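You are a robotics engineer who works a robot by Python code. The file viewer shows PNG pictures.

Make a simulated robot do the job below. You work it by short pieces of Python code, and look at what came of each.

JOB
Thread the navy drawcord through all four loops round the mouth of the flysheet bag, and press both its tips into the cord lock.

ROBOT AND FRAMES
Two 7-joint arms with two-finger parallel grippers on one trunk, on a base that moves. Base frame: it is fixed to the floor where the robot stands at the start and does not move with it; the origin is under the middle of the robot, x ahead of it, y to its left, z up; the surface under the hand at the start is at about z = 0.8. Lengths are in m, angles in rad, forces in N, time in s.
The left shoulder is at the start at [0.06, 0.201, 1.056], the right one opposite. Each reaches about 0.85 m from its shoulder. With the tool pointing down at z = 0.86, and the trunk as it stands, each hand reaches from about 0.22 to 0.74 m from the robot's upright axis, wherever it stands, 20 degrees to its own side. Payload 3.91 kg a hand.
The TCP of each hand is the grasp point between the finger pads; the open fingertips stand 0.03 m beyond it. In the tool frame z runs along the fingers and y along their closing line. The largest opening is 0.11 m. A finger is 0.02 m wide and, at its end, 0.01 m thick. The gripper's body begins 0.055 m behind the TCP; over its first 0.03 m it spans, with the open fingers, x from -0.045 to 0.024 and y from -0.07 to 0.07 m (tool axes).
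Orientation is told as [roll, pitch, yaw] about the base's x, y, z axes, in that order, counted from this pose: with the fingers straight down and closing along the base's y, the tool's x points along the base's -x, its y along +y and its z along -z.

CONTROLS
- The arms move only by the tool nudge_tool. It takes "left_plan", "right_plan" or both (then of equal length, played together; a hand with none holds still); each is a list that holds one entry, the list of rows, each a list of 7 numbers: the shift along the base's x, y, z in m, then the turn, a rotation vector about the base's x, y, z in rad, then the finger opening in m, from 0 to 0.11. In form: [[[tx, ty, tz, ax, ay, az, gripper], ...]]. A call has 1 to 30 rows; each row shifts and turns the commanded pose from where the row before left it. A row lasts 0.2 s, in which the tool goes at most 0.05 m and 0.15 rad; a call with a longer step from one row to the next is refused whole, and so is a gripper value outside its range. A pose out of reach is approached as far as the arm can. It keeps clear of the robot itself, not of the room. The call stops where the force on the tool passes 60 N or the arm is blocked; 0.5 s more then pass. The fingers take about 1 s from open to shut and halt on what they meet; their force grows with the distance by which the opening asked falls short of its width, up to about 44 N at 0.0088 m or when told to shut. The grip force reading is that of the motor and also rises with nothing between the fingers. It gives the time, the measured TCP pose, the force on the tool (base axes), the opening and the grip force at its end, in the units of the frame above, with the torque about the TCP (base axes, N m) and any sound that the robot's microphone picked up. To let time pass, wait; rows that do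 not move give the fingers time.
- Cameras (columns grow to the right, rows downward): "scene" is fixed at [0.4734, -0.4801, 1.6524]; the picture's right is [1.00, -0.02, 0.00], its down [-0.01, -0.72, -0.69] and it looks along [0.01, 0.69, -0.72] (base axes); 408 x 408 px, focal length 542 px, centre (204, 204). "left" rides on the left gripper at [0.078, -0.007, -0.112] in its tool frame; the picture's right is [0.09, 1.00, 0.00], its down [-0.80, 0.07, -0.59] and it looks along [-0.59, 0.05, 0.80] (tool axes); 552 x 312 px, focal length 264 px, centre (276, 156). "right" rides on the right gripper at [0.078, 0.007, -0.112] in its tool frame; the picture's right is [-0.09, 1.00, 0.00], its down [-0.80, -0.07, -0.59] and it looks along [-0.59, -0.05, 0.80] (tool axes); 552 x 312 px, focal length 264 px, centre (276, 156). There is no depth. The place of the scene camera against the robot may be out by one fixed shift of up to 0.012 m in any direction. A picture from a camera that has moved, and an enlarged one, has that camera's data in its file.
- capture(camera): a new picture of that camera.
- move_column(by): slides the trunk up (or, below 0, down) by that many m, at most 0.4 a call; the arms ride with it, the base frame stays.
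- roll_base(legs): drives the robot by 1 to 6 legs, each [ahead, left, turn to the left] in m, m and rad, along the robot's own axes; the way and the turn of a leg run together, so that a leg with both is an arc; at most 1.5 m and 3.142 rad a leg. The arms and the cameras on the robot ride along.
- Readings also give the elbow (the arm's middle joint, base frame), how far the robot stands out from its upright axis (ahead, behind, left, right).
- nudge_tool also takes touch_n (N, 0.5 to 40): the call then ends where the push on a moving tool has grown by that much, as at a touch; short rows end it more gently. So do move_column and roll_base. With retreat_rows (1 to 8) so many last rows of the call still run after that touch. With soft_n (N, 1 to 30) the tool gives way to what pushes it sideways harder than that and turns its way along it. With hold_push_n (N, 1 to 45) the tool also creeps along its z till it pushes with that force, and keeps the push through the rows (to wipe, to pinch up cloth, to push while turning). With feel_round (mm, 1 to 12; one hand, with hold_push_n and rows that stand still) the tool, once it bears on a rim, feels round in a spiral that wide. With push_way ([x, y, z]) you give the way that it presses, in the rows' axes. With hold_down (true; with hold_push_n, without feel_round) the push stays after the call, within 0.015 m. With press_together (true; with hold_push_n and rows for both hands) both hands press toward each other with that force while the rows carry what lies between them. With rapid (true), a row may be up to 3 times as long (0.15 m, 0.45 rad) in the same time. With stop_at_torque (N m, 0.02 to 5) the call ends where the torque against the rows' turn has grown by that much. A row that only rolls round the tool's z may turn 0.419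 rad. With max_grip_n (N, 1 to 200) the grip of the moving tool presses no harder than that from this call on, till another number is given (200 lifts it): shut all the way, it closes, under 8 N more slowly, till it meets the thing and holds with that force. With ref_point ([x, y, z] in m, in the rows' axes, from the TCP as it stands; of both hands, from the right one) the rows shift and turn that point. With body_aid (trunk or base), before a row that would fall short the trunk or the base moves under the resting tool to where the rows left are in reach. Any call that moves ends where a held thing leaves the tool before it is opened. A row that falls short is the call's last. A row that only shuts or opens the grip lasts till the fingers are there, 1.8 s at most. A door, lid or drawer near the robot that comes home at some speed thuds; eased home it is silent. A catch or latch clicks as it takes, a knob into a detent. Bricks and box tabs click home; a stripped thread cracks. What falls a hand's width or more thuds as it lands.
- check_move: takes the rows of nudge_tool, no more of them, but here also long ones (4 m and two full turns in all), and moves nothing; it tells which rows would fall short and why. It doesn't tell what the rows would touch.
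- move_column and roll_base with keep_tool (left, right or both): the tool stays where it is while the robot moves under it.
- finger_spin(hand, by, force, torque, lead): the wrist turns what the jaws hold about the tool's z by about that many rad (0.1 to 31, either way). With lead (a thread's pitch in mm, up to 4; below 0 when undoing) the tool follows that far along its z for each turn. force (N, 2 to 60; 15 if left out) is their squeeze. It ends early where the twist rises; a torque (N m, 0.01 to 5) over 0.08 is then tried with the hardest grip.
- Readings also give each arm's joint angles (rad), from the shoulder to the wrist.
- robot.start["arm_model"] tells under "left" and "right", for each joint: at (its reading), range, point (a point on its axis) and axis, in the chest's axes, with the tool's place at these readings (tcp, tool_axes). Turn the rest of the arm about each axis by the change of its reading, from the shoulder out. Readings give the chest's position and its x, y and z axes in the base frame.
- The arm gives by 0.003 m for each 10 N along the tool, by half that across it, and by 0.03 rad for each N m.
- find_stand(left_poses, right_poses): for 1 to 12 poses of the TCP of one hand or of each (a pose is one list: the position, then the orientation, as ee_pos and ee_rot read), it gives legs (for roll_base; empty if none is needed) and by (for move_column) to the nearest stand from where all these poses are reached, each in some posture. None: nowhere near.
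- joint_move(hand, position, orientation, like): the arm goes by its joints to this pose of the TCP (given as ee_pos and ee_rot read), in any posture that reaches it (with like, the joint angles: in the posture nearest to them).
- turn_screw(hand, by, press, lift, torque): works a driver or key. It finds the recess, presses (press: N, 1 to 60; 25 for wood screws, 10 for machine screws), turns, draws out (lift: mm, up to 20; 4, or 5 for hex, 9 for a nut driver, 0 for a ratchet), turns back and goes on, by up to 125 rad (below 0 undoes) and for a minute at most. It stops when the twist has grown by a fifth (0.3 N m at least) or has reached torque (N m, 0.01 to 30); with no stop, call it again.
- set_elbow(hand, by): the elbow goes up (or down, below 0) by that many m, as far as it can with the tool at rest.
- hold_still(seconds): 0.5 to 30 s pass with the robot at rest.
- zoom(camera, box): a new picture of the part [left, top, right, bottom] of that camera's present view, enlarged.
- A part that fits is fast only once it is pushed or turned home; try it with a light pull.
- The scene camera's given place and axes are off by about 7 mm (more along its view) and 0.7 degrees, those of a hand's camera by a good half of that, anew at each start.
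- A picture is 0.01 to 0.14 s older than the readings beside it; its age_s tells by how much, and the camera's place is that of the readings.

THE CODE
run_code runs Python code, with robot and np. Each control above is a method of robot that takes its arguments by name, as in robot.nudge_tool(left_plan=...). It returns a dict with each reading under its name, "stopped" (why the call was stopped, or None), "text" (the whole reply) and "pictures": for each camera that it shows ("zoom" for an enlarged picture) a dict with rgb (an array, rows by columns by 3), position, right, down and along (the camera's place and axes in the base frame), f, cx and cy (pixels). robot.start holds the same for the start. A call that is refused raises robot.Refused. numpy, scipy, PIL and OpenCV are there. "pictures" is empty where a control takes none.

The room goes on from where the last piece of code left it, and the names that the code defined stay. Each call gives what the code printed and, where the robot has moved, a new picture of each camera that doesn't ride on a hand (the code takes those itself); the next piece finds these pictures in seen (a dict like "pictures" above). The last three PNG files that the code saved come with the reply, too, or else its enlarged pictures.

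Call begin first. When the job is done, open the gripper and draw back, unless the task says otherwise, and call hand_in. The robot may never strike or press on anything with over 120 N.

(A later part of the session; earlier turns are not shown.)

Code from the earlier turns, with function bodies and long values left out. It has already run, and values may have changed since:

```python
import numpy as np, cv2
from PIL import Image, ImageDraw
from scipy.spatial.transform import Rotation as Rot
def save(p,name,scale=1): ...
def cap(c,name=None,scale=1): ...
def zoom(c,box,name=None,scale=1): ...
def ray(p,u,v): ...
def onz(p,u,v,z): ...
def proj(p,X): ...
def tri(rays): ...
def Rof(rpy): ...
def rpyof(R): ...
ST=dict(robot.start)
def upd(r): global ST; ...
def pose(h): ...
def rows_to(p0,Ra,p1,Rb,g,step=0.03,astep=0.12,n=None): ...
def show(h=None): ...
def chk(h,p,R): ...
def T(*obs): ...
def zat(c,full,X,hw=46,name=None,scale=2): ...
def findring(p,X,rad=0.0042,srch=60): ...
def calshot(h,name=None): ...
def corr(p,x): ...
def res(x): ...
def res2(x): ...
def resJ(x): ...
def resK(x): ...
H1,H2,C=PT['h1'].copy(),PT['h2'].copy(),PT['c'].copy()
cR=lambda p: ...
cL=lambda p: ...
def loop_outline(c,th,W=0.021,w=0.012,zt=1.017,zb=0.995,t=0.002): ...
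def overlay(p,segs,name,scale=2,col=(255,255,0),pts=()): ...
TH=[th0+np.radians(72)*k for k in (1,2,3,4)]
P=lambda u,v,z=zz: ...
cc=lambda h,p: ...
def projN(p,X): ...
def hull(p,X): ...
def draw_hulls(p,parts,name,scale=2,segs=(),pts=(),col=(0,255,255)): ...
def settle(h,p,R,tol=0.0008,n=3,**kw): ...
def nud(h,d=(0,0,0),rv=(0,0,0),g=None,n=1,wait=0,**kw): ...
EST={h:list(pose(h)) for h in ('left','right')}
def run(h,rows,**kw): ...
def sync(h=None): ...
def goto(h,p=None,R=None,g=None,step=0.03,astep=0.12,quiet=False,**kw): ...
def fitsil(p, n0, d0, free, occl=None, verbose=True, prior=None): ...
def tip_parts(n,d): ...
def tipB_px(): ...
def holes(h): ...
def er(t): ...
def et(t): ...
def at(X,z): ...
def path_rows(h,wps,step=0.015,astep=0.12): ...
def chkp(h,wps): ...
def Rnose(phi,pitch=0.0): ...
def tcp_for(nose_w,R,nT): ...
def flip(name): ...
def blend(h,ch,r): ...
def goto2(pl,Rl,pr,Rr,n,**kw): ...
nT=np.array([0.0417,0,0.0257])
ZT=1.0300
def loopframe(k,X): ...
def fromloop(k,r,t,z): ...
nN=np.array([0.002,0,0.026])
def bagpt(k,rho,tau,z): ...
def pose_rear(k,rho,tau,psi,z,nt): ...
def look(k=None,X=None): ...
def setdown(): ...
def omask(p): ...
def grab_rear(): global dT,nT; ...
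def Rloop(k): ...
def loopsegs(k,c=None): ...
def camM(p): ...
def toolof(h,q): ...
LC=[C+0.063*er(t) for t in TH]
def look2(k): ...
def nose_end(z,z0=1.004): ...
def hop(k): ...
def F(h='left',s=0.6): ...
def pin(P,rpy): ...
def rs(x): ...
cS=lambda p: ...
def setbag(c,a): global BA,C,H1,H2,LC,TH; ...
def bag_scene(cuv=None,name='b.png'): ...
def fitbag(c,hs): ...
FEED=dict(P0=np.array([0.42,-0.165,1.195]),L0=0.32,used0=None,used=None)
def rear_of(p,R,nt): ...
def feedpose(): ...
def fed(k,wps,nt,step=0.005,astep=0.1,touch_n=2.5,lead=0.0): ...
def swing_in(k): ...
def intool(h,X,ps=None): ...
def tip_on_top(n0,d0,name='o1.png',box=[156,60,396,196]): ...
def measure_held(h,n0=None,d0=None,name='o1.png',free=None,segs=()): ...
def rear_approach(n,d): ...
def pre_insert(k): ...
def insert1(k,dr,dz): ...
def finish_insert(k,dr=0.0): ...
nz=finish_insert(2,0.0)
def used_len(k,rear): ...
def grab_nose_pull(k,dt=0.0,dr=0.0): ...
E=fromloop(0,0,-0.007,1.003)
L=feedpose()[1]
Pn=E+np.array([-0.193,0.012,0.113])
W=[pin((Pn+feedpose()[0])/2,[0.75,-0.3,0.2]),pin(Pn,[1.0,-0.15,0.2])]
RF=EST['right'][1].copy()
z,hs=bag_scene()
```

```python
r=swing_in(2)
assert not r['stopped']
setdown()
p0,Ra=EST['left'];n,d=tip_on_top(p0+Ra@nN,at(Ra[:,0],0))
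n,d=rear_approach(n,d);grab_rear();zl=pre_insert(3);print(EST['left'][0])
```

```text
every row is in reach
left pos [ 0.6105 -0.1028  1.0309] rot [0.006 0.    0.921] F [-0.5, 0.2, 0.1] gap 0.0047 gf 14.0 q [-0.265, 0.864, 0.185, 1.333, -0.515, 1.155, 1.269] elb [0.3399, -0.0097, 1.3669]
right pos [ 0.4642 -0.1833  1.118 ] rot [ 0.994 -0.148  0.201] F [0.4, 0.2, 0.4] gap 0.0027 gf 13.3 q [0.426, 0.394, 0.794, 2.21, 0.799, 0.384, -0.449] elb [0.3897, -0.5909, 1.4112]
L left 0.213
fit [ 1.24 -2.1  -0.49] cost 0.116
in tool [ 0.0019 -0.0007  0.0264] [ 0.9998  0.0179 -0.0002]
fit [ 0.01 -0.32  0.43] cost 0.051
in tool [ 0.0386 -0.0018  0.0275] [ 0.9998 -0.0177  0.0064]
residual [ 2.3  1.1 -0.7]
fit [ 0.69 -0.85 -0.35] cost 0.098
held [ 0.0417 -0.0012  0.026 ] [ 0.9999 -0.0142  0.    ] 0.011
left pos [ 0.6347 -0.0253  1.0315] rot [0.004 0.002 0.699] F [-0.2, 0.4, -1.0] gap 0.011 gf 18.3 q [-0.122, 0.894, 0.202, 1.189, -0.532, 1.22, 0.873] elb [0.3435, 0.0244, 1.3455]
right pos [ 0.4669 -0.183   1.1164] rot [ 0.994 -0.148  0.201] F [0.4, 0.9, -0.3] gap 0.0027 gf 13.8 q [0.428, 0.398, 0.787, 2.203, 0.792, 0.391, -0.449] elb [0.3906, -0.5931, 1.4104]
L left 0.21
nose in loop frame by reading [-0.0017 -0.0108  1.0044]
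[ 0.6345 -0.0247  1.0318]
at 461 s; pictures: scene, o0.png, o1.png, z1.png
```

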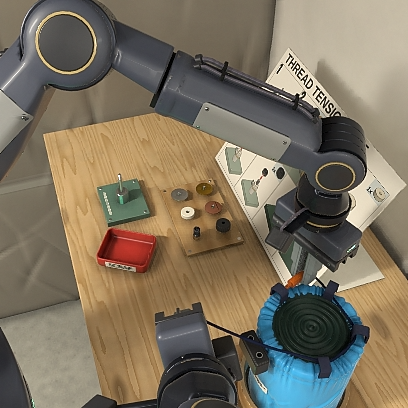

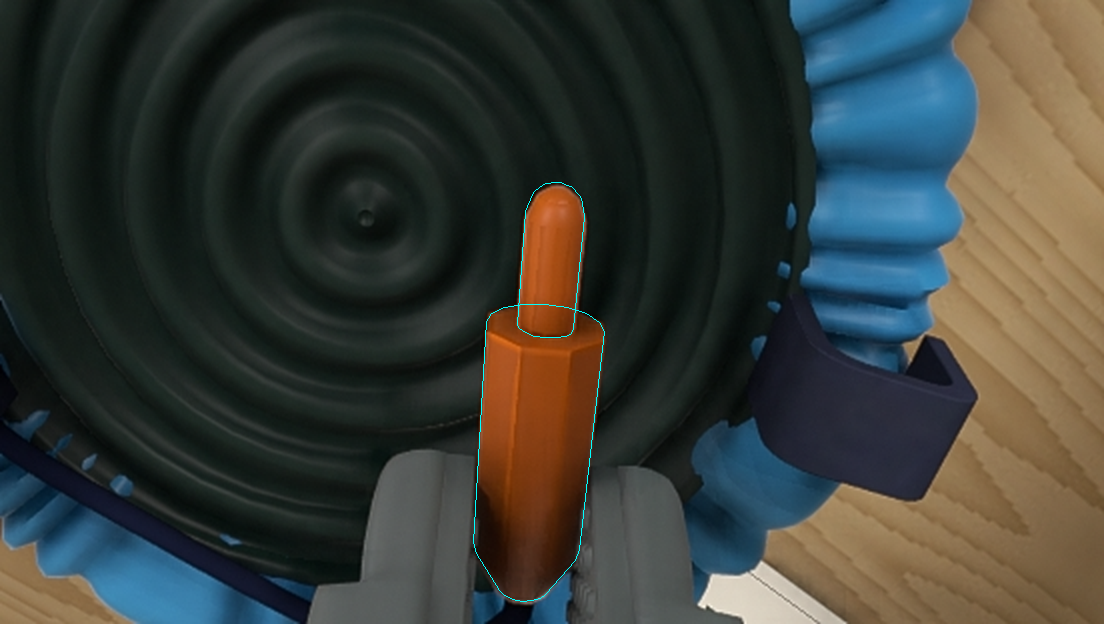

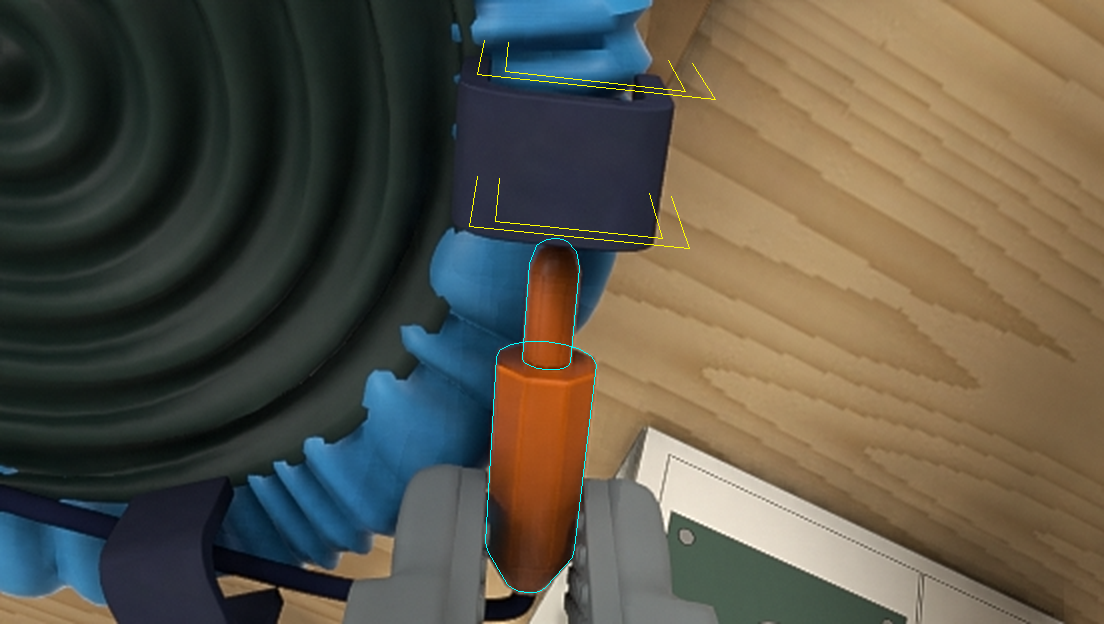

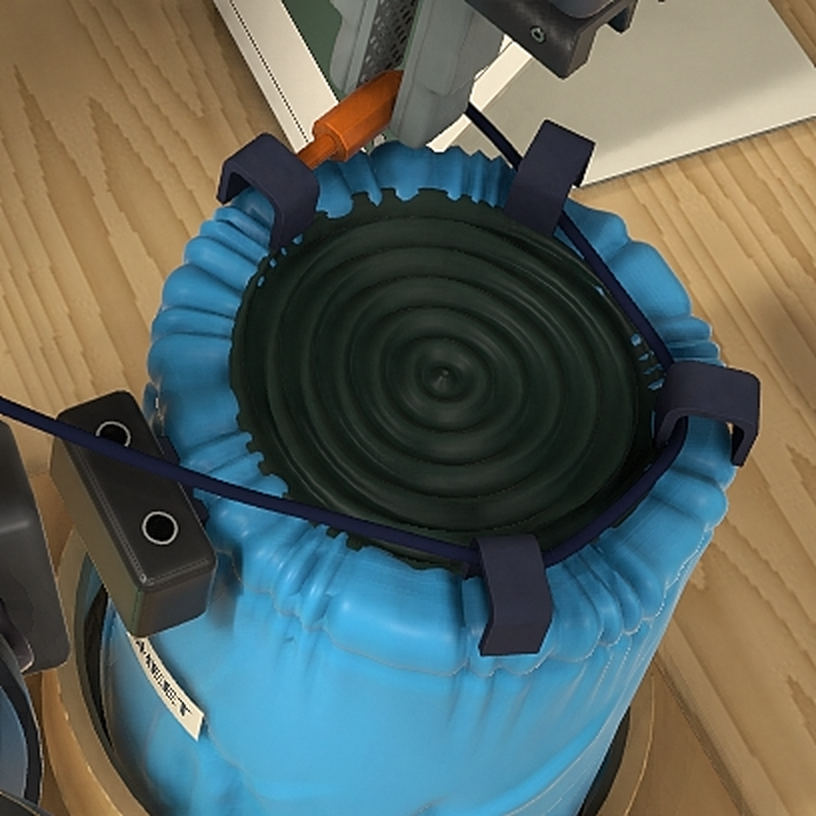

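```python
FEED['L0']-=0.0;FEED['used0']-=0.008
LC[3]=LC[3]-er(TH[3])*0.0022-et(TH[3])*0.001
goto('right',feedpose()[0]-RF[:,2]*0.028,step=0.003,quiet=True)
r=insert1(3,-0.0007,0.0003)
z,hs=bag_scene();save(z,'z1.png',2)
```

```text
left pos [ 0.6186 -0.0398  1.0317] rot [0.004 0.005 0.697] F [0.7, 0.3, -0.4] gap 0.011 gf 18.6 q [-0.129, 0.855, 0.222, 1.281, -0.546, 1.187, 0.929] elb [0.3339, 0.0252, 1.3544]
right pos [ 0.4719 -0.1823  1.1142] rot [ 0.994 -0.148  0.201] F [0.4, 1.0, 0.5] gap 0.0027 gf 13.7 q [0.428, 0.419, 0.775, 2.19, 0.78, 0.391, -0.456] elb [0.3969, -0.5925, 1.4097]
L left 0.202
at 465 s; pictures: scene, z2.png, z1.png
```

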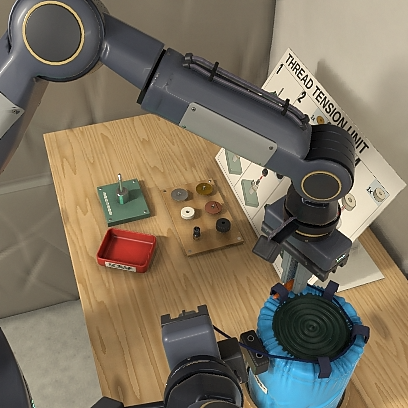

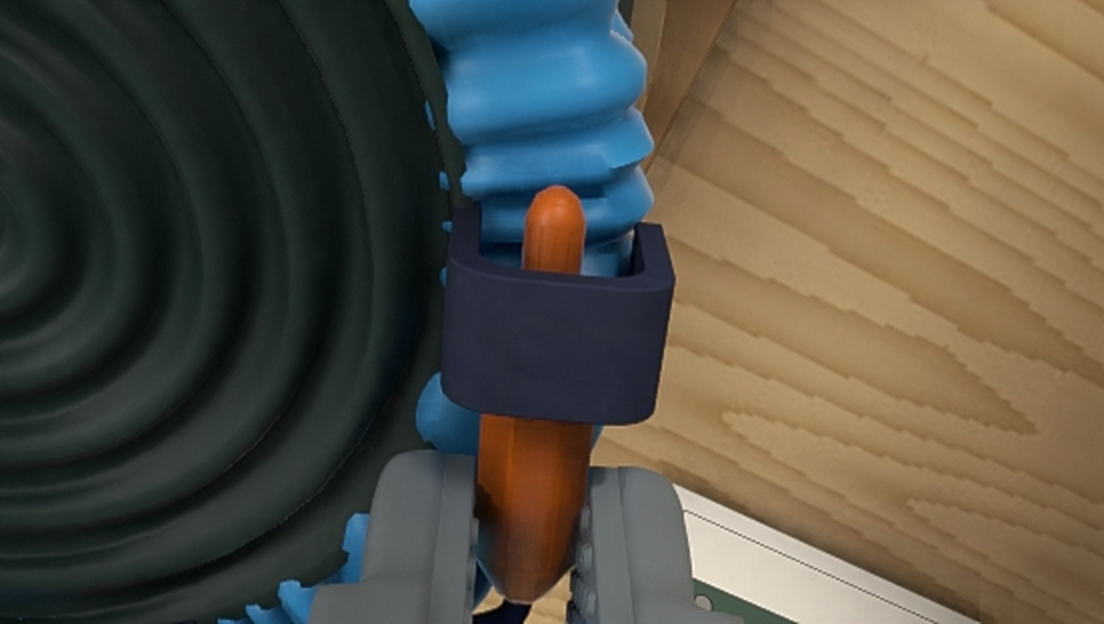

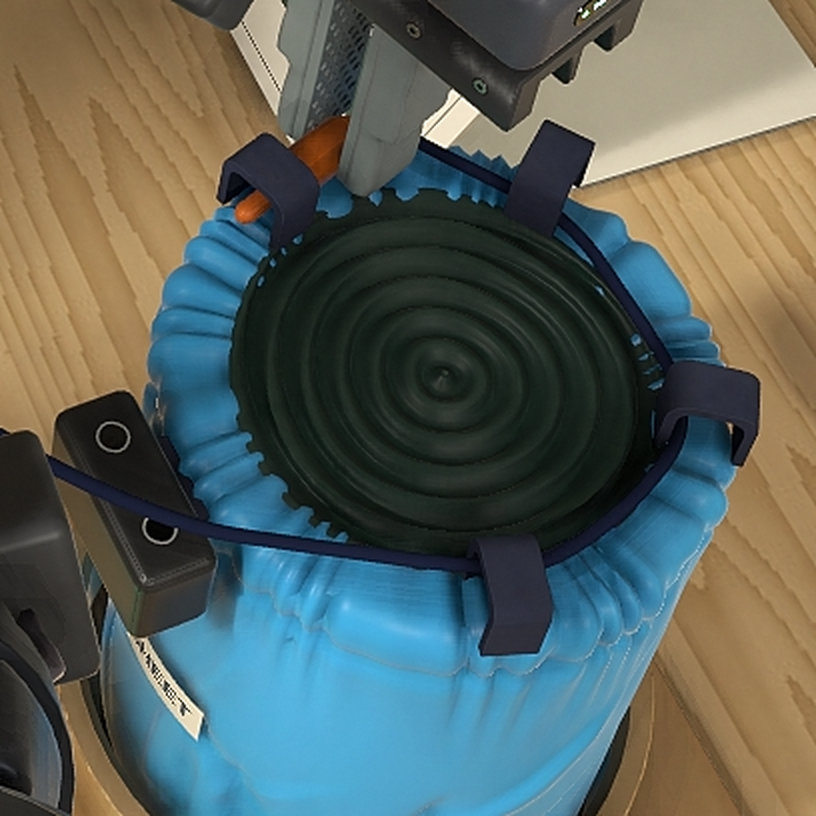

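```python
E=fromloop(0,0,-0.007,1.003);P,L=feedpose();ch=np.linalg.norm(P-E)+0.002
u=np.array([-0.96,0.085,0.265]);Pn=E+u/np.linalg.norm(u)*ch;print(P,Pn,ch,L)
W=[pin(Pn,[1.3,-0.1,0.2])]
print(chkp('right',W))
run('right',path_rows('right',W,step=0.005,astep=0.04),touch_n=2.5);show('right')
FEED['P0']=E+(Pn-E)*FEED['L0']/L;RF=EST['right'][1].copy()
nz=finish_insert(3,0.0)
assert loopframe(3,nz)[1]>0.021
hop(3)
z,hs=bag_scene();save(z,'z0.png',2)
```

```text
[ 0.4699 -0.1598  1.0978] [ 0.4495 -0.1537  1.0533] 0.1899088477649816 0.20215611754007062
every row is in reach
right pos [ 0.4539 -0.1806  1.0601] rot [ 1.305 -0.102  0.191] F [0.3, 0.4, 0.5] gap 0.0027 gf 13.7 q [0.817, 1.005, 1.052, 2.276, 0.873, 0.176, -0.958] elb [0.4925, -0.6645, 1.2356]
left pos [ 0.6105 -0.0456  1.0329] rot [0.003 0.003 0.697] F [0.0, -0.1, 0.4] gap 0.011 gf 18.8 q [-0.138, 0.834, 0.222, 1.323, -0.546, 1.169, 0.949] elb [0.3306, 0.0229, 1.3629]
right pos [ 0.4595 -0.1821  1.0597] rot [ 1.305 -0.102  0.191] F [-0.5, -1.0, -1.3] gap 0.0027 gf 13.3 q [0.808, 0.997, 1.033, 2.258, 0.864, 0.201, -0.951] elb [0.4931, -0.6627, 1.2393]
L left 0.197
STOPPED stopped in row 6 (left hand): the force on the tool changed by as much as was asked; the commanded pose now lies on the row's line, as far along as the tool got
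loop frame [ 0.0003 -0.0182  1.0309]
left pos [ 0.6099 -0.0473  1.0309] rot [0.003 0.003 0.697] F [-0.2, 0.0, -0.3] gap 0.011 gf 18.8 q [-0.138, 0.836, 0.22, 1.326, -0.546, 1.166, 0.949] elb [0.3311, 0.0226, 1.3589]
nose [-0.0002  0.0232  1.004 ] (np.float64(555.858407079646), np.int64(192))
nose [0.    0.023 1.004] (np.float64(519.1016042780749), np.int64(208)) hand [0.0016 0.0222 1.0526] [0.0003 0.022  1.0537]
left pos [ 0.581  -0.0722  1.0296] rot [-0.001 -0.002  0.698] F [-0.1, 0.1, 0.3] gap 0.0179 gf 0.0 q [-0.183, 0.768, 0.209, 1.478, -0.541, 1.093, 1.031] elb [0.3157, 0.0193, 1.3786]
nose in tool [0.0023 0.0001 0.0271] (np.float64(532.3891891891892), np.int64(290))
at 480 s; pictures: scene, z2.png, z1.png, z0.png
```

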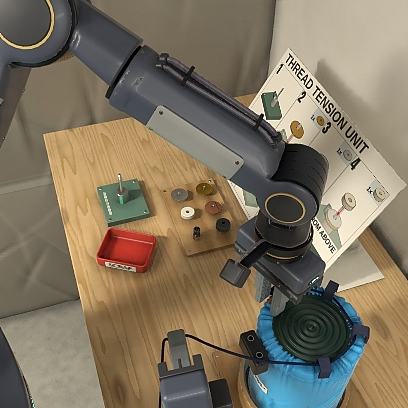

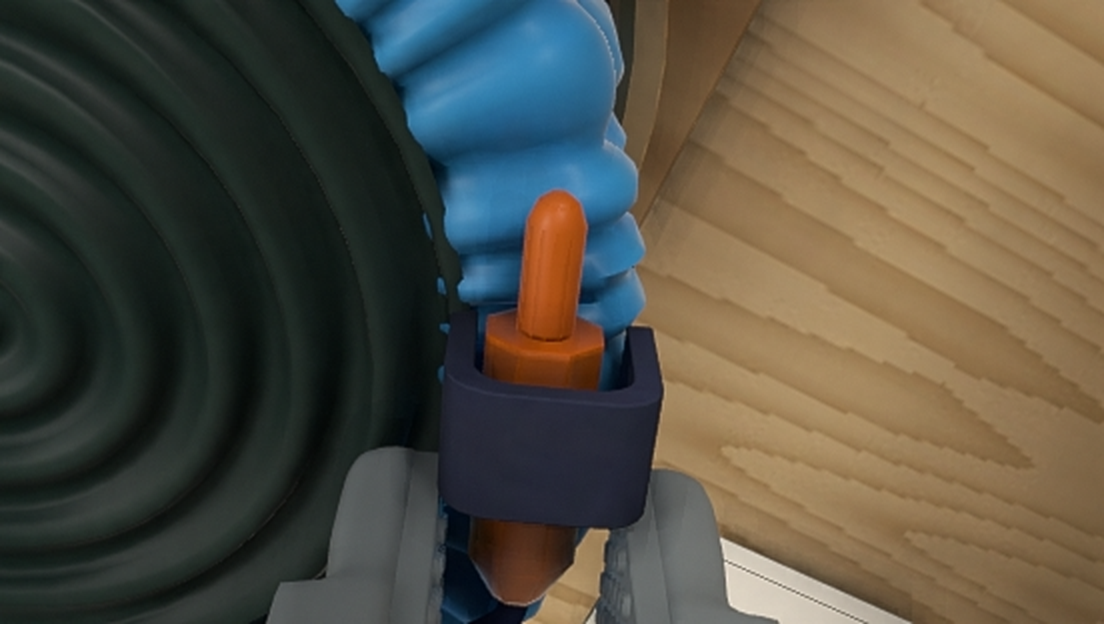

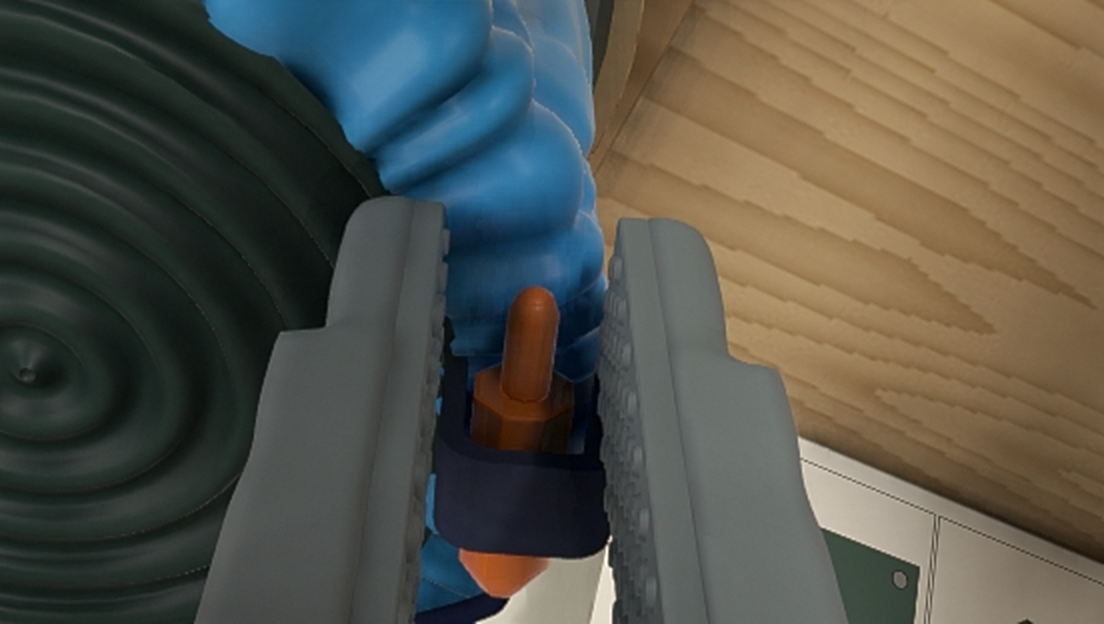

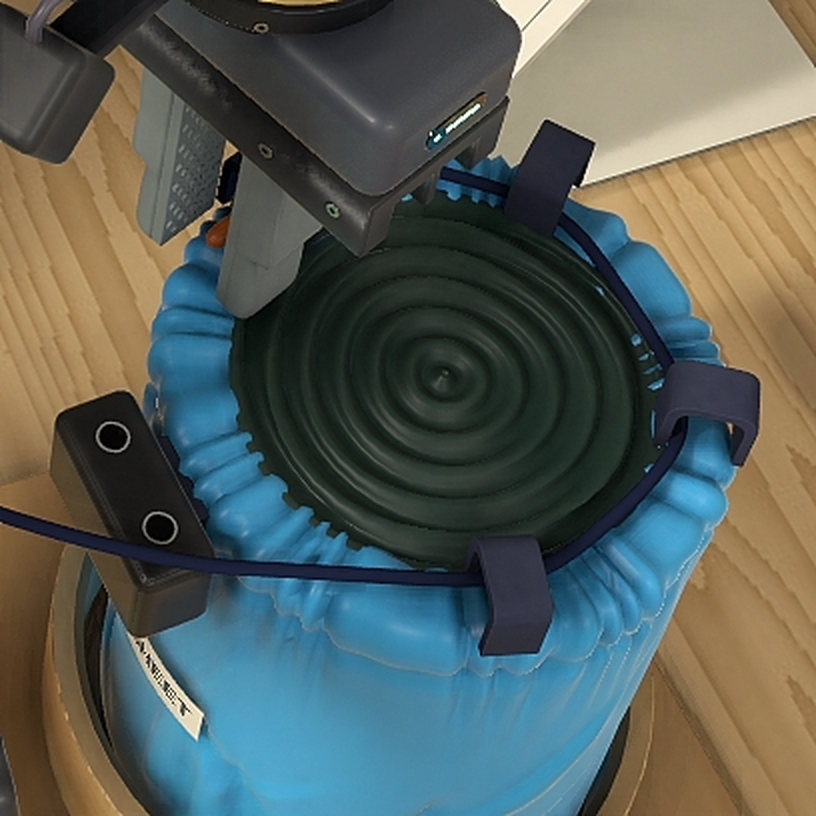

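```python
k=3
nud('left',et(TH[k])*0.0015)
nud('left',g=0.0,wait=5,max_grip_n=15);print('gap',ST['left_finger_gap'])
assert 0.004<ST['left_finger_gap']<0.013
goto('left',at(EST['left'][0],ZT+0.0018),quiet=True)
r=fed(k,[(EST['left'][0]+et(TH[k])*0.022,EST['left'][1]),(EST['left'][0]+et(TH[k])*0.036+[0,0,0.002],EST['left'][1])],nN,step=0.003,lead=0.005)
z,hs=bag_scene();save(z,'z0.png',2)
assert not r['stopped']
W=[pose_rear(k,0.059,0.022,np.radians(8),ZT+0.024,nN),pose_rear(k,0.048,0.026,np.radians(45),ZT+0.024,nN),pose_rear(k,0.012,0.014,np.radians(90),ZT+0.024,nN),pose_rear(k,0.012,0.014,np.radians(90),ZT+0.006,nN),pose_rear(k,0.019,0.014,np.radians(90),ZT+0.0015,nN)]
print(chkp('left',W));r=fed(k,W,nN,lead=0.004)
z,hs=bag_scene();save(z,'z1.png',2);zoom('left',[136,50,416,208],'z2.png',2);
```

```text
gap 0.0046
  (estimate reset left [4.  2.8 1.1] )
  (estimate reset right [-2.7 -0.2  0.5] )
STOPPED stopped in row 13 (left hand): the force on the tool changed by as much as was asked; the commanded pose now lies on the row's line, as far along as the tool got
left pos [ 0.5567 -0.0942  1.035 ] rot [ 0.    -0.003  0.698] F [1.5, 0.1, 0.0] gap 0.0046 gf 13.6 q [-0.227, 0.719, 0.209, 1.581, -0.536, 1.059, 1.1] elb [0.3012, 0.0103, 1.391]
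right pos [ 0.4818 -0.1832  1.0528] rot [ 1.305 -0.102  0.191] F [0.5, -0.4, -0.8] gap 0.0027 gf 13.2 q [0.778, 0.969, 0.962, 2.183, 0.829, 0.295, -0.92] elb [0.4937, -0.6544, 1.2492]
L left 0.168
Traceback (most recent call last):
  File "code75", line 8, in <module>
    assert not r['stopped']
           ^^^^^^^^^^^^^^^^
AssertionError
at 487 s; pictures: scene, z0.png
```

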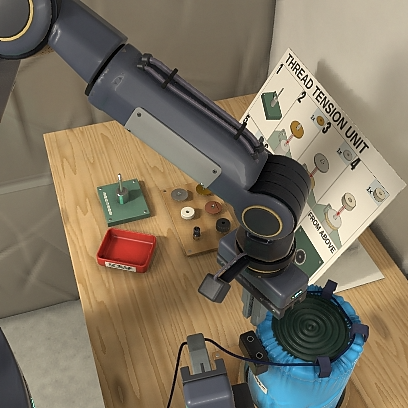

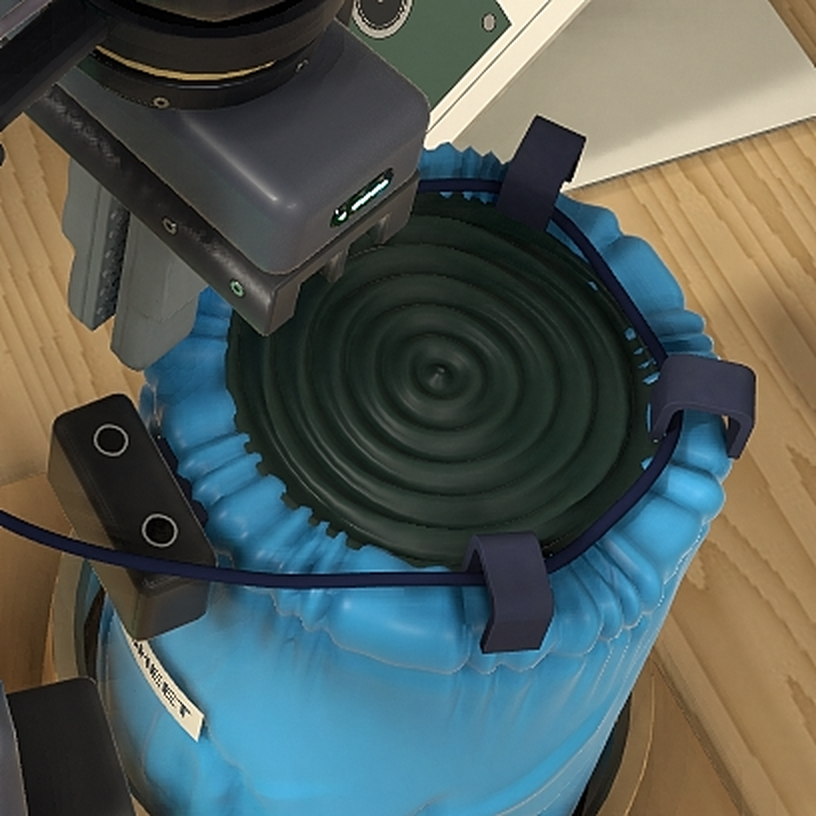

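```python
print(F(s=2),loopframe(3,EST['left'][0]))
zoom('left',[176,100,376,213],'z2.png',2)
zoom('scene',[300,275,375,350],'z0.png',2.5)
zoom('scene',[300,325,375,400],'z1.png',2.5);
```

```text
[-0.7 -0.9 -0.2] [-0.0014  0.0527  1.035 ]
at 489 s; pictures: scene, z2.png, z0.png, z1.png
```

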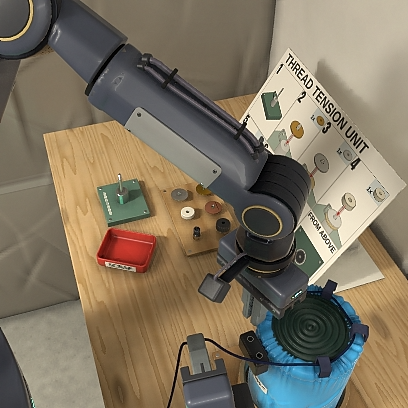

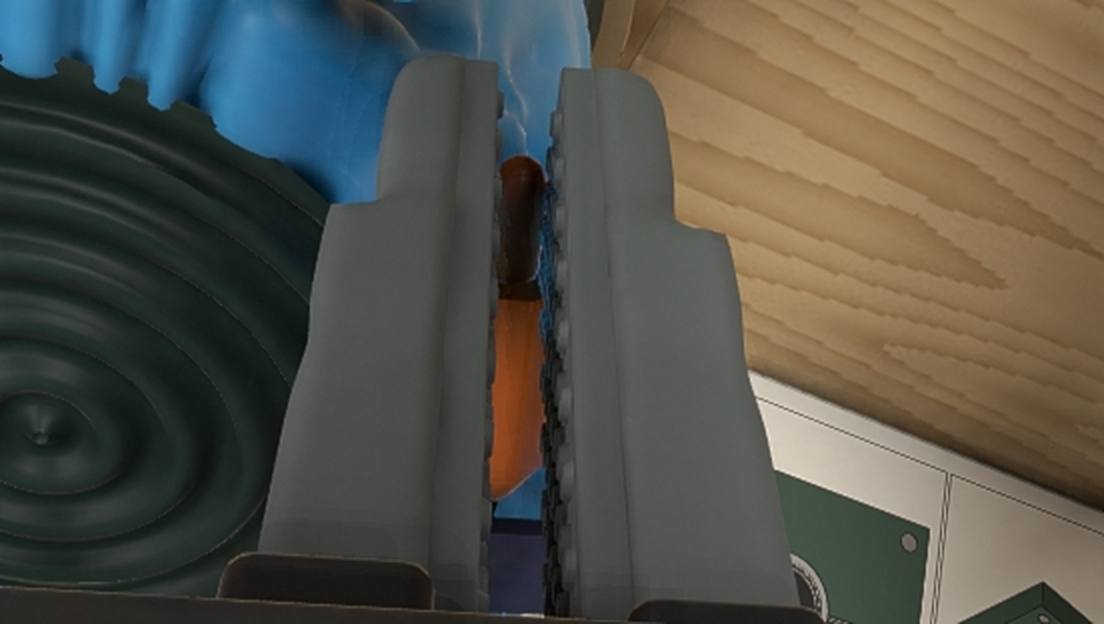

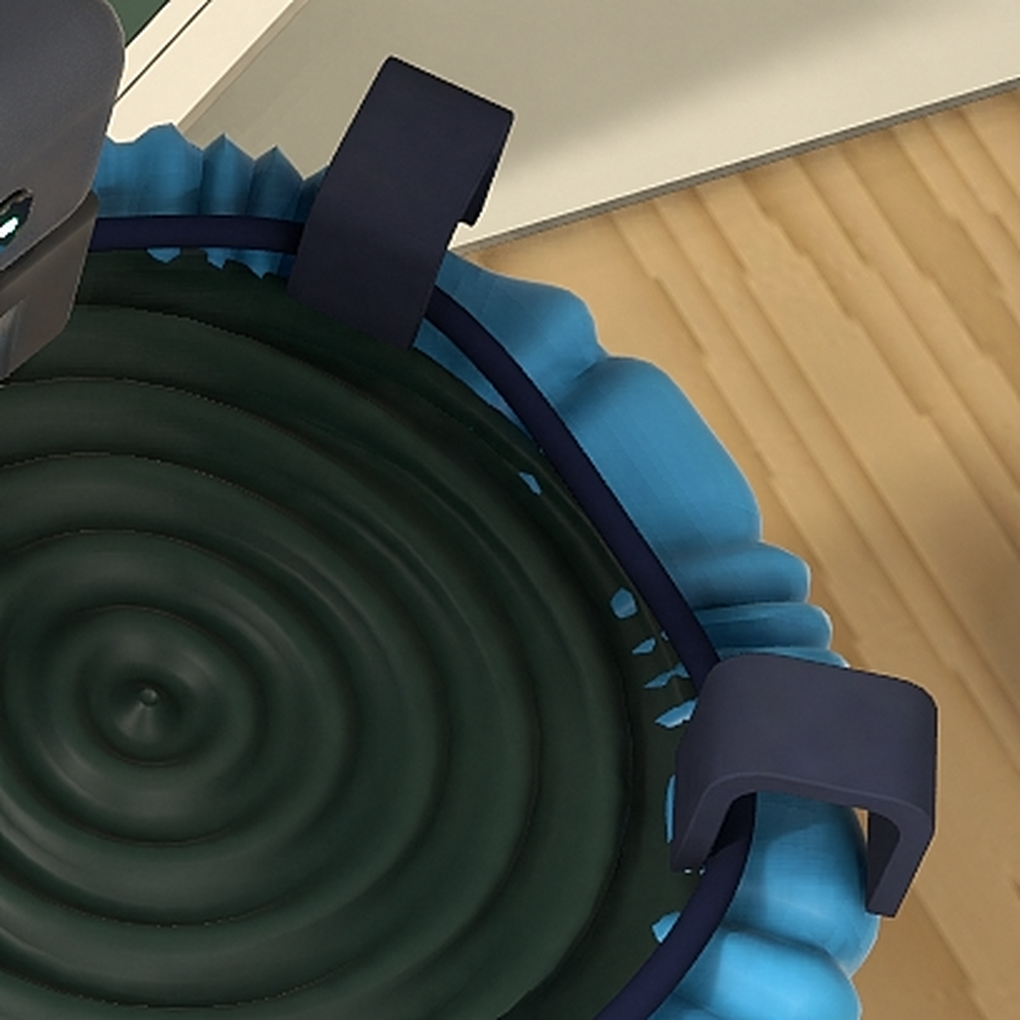

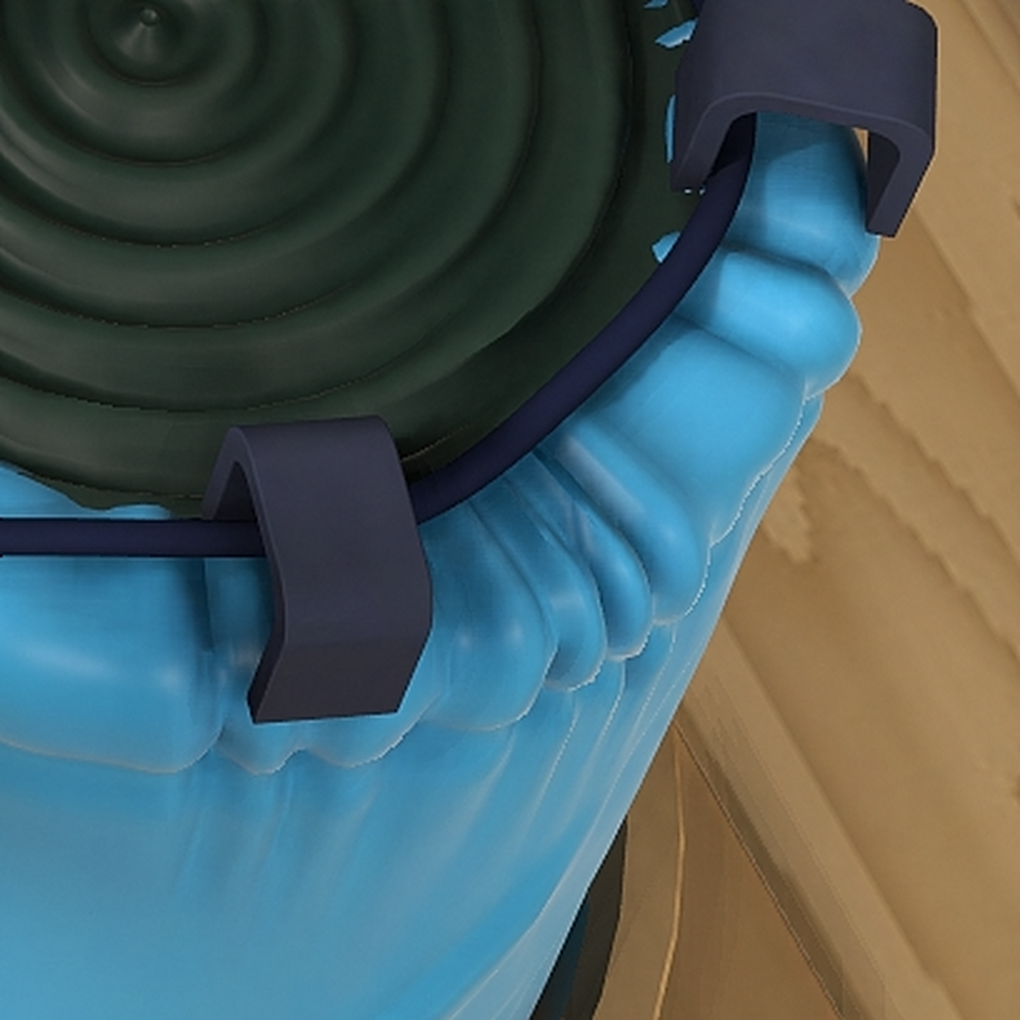

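```python
BOX=[230,270,380,408]
def ringpos():
    z=cS(zoom('scene',BOX));return np.array([onz(z,*findring(z,X,srch=10)[0],X[2]) for X in (H1,H2)]),z
def loop_px(z,reg):
    im=z['rgb'].astype(int);r_,g,b=im[...,0],im[...,1],im[...,2]
    m=((b-g>8)&(g-r_<10));x0,y0,x1,y1=reg;v,u=np.nonzero(m[y0:y1,x0:x1]);return np.array([u.mean()+x0,v.mean()+y0]).round(1)
F0=F(s=3);print('F0',F0)
for i in range(7):
    r=fed(3,[(EST['left'][0]+et(TH[3])*0.002+[0,0,0.0002],EST['left'][1])],nN,step=0.0007,lead=0.008,touch_n=2.5) if False else None
    FEED['used']=max(FEED['used'],used_len(3,rear_of(*EST['left'],nN))+0.010)
    goto('right',feedpose()[0]-RF[:,2]*0.028,quiet=True)
    r=nud('left',et(TH[3])*0.002+np.array([0,0,0.0002]),n=3,touch_n=2.5)
    f1=np.array(r['left_wrist_force']);f2=F(s=1.0)
    hs,z=ringpos();print(i,loopframe(3,EST['left'][0]),'F along',round(-f1@et(TH[3]),1),round(-f2@et(TH[3]),1),'H2',(hs[1]*1000).round(1)[:2],'loop3',loop_px(z,(240,40,310,88)))
    if r['stopped'] or -f2@et(TH[3])>2.2: break
save(z,'z1.png',2)
```

```text
F0 [ 0.3  0.5 -0.2]
STOPPED stopped in row 3 (left hand): the force on the tool changed by as much as was asked; the commanded pose now lies on the row's line, as far along as the tool got
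0 [-0.0021  0.0548  1.0344] F along 1.8 0.9 H2 [ 550.2 -127. ] loop3 [271.1  75.9]
at 496 s; pictures: scene, z1.png
```

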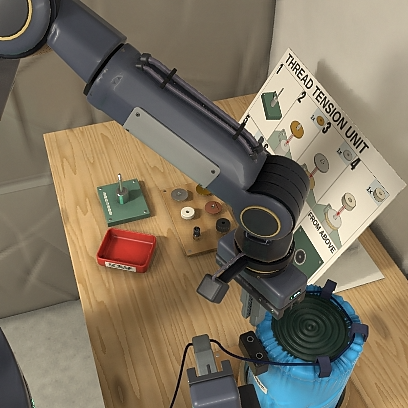

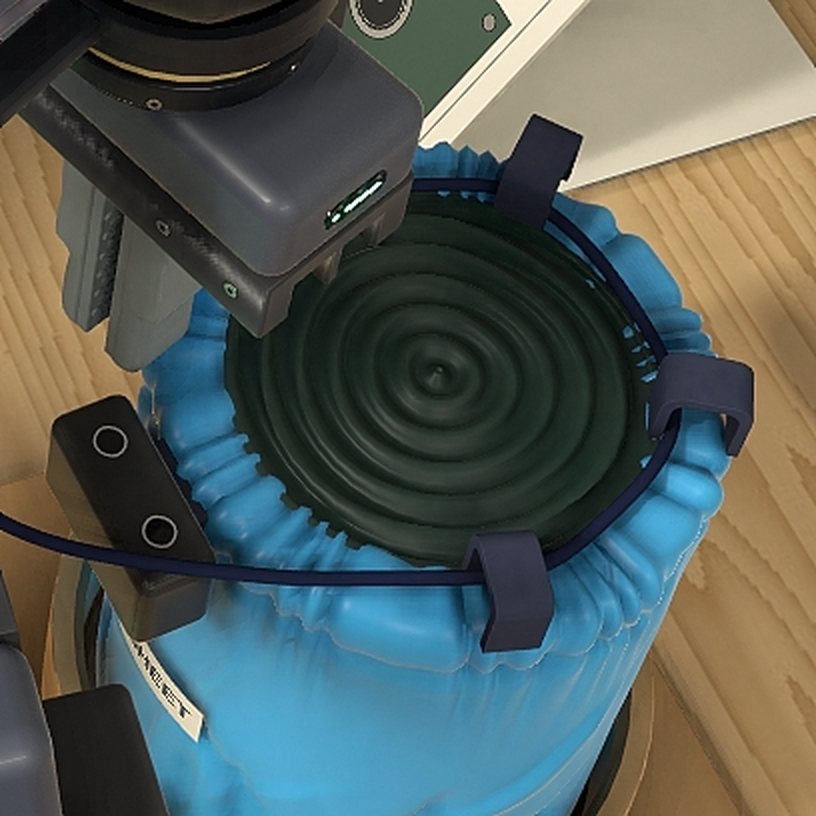

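```python
nud('left',-et(TH[3])*0.002)
def about(h,pt,axis,ang,n):
    p,R=EST[h];W=[]
    for i in range(1,n+1):
        Q=Rot.from_rotvec(np.array(axis)*ang*i/n).as_matrix();W.append((pt+Q@(p-pt),Q@R))
    return W
p,R=EST['left'];pt=p+R@nN
W=about('left',pt,et(TH[3]),0.7,8);print(W[-1][1][:,2],er(TH[3]),chkp('left',W))
run('left',path_rows('left',W,step=0.006,astep=0.09),touch_n=2.5);show('left')
zoom('scene',[250,270,350,370],'z0.png',2.5);
```

```text
[ 0.4175 -0.4907 -0.7648] [-0.6426  0.7662  0.    ] every row is in reach
left pos [ 0.5461 -0.0816  1.0289] rot [-0.702  0.002  0.702] F [0.9, -0.2, -0.7] gap 0.0046 gf 14.2 q [0.45, 0.628, 0.635, 1.927, -0.162, 0.412, 0.525] elb [0.2256, 0.1279, 1.362]
at 501 s; pictures: scene, z0.png
```

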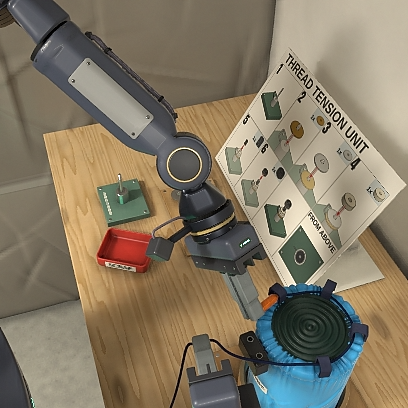

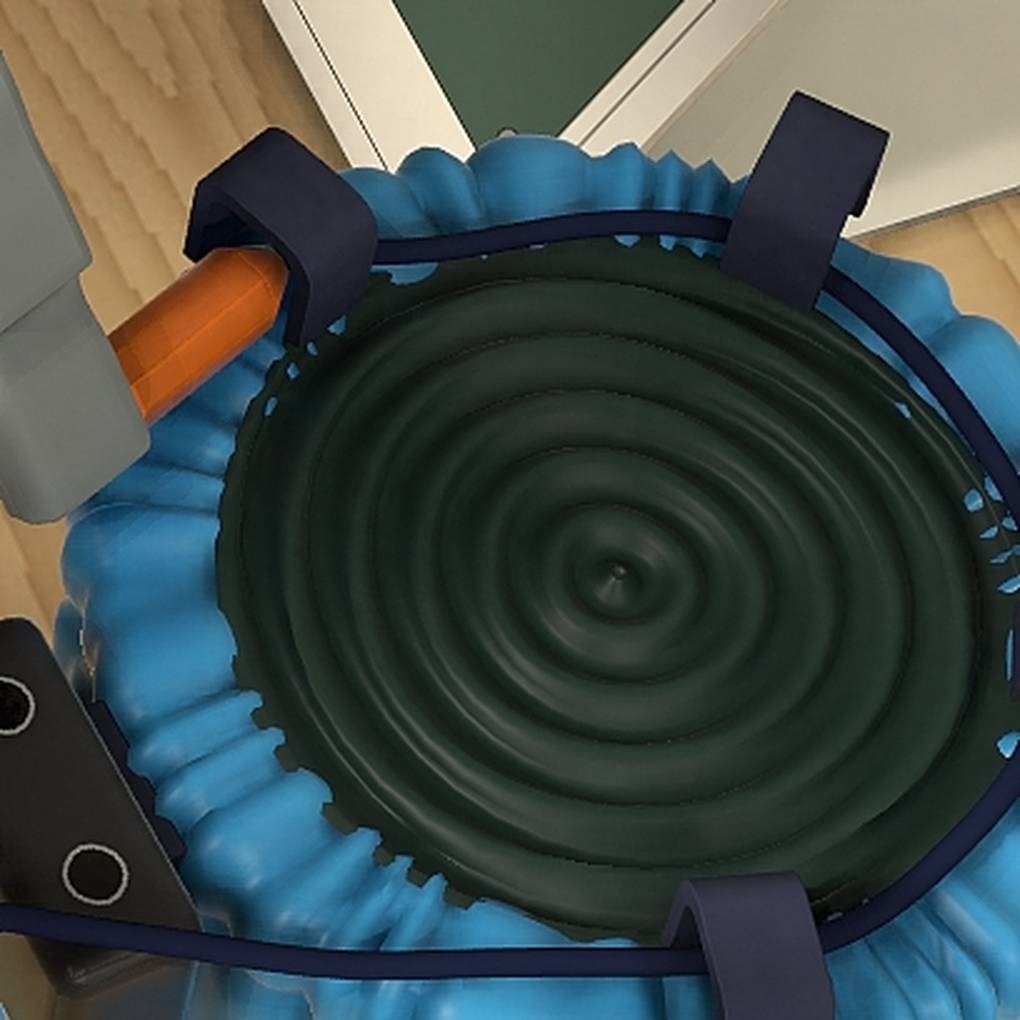

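```python
ims=[]
for i in range(4):
    r=nud('left',et(TH[3])*0.002,n=3,touch_n=3)
    f1=np.array(r['left_wrist_force']);f2=F(s=0.6)
    z=zoom('scene',[250,272,370,392]);ims.append(z['rgb']);print(i,f1,f2,round(-f1@et(TH[3]),1),round(-f2@et(TH[3]),1))
    if r['stopped'] or -f2@et(TH[3])>2.2: break
while len(ims)<4: ims.append(ims[-1]*0)
Image.fromarray(np.vstack([np.hstack(ims[:2]),np.hstack(ims[2:])])).resize((1400,1400),Image.LANCZOS).save('z0.png')
```

```text
0 [1.2 1.2 0.2] [1.4 0.5 0.2] 1.7 1.4
1 [ 3.1  1.6 -0.2] [ 2.   0.7 -0.6] 3.4 2.0
2 [ 2.5  0.7 -0.1] [ 2.7  1.2 -0.7] 2.4 2.8
at 506 s; pictures: scene, z0.png
```

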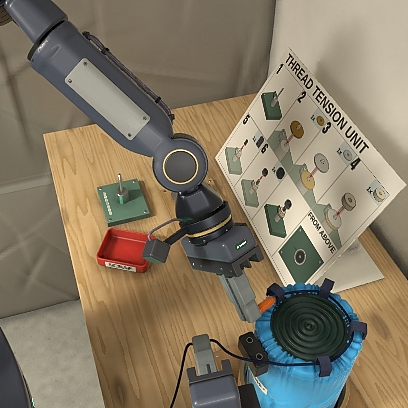

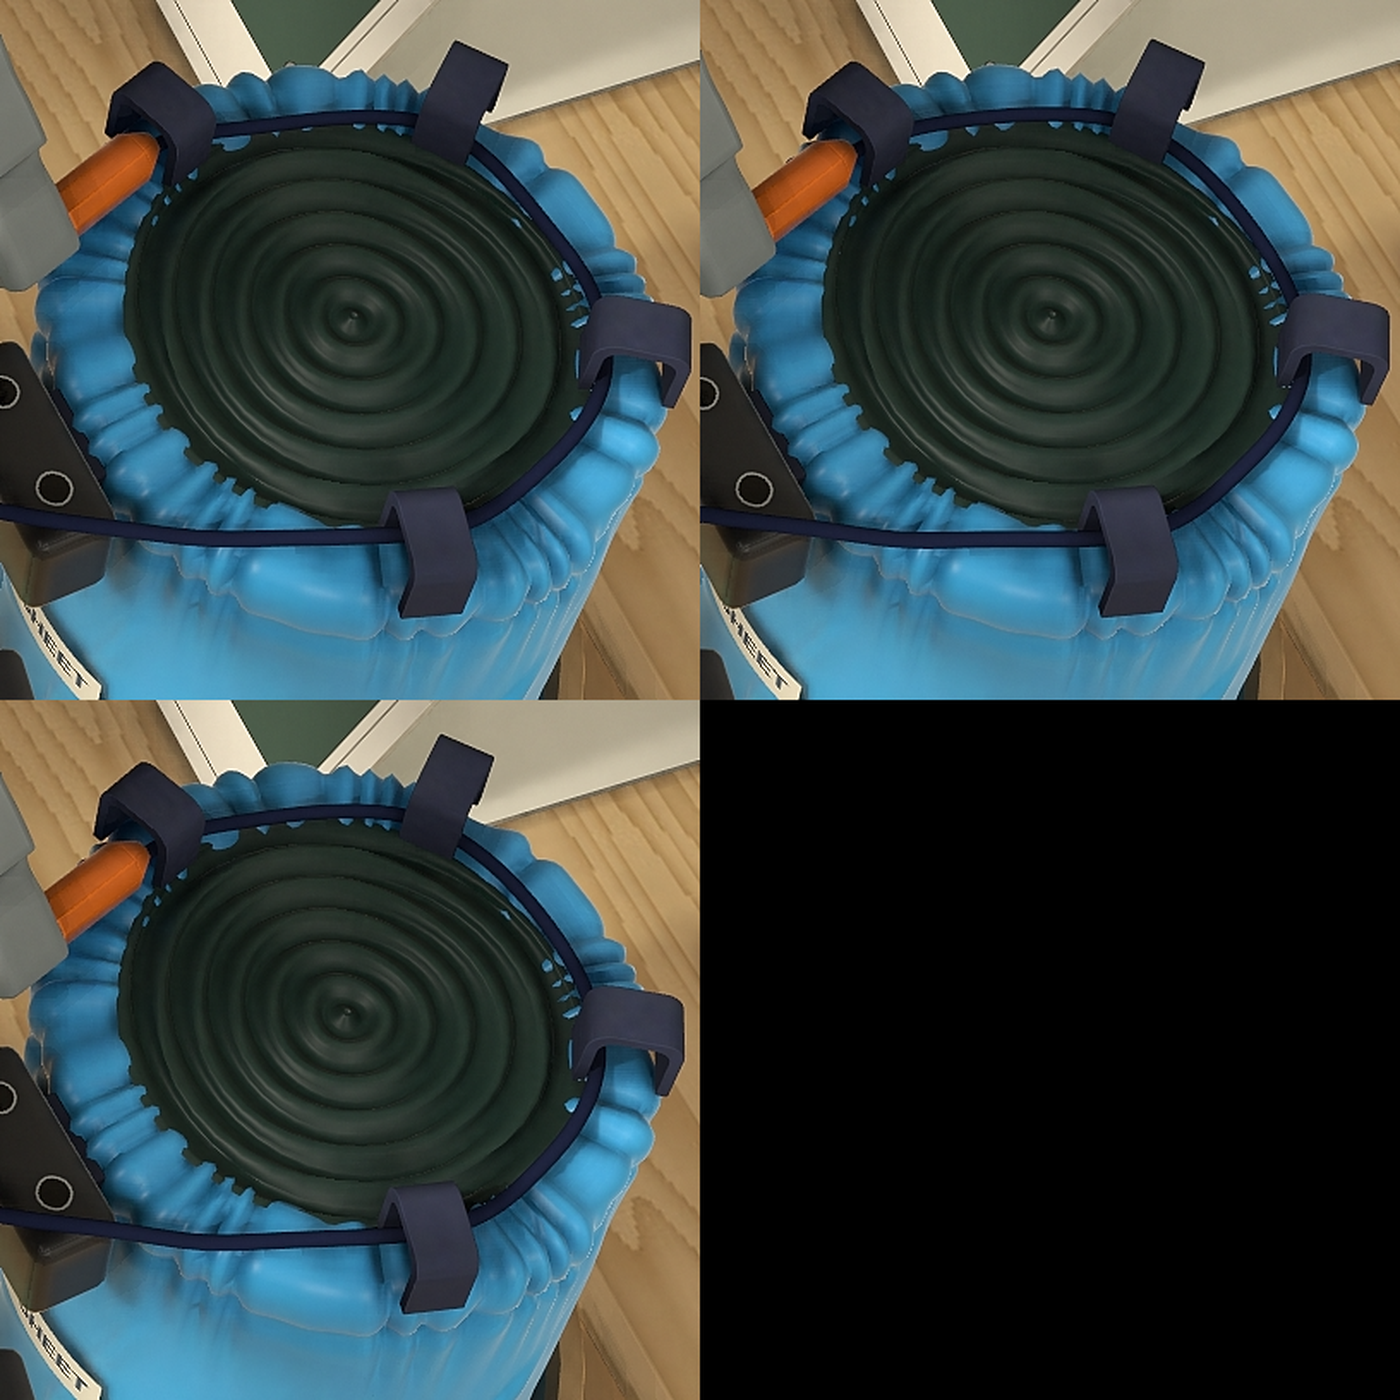

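```python
nud('left',-et(TH[3])*0.003);print(F())
z,hs=bag_scene();save(z,'z1.png',2);print(hs)
zc=cS(zoom('scene',[290,300,340,350],'z0.png',2))
```

```text
[-0.3  0.5  0.6]
[array([ 0.56  , -0.1521,  1.0014]), array([ 0.5493, -0.1285,  1.0013])]
at 510 s; pictures: scene, z1.png, z0.png
```

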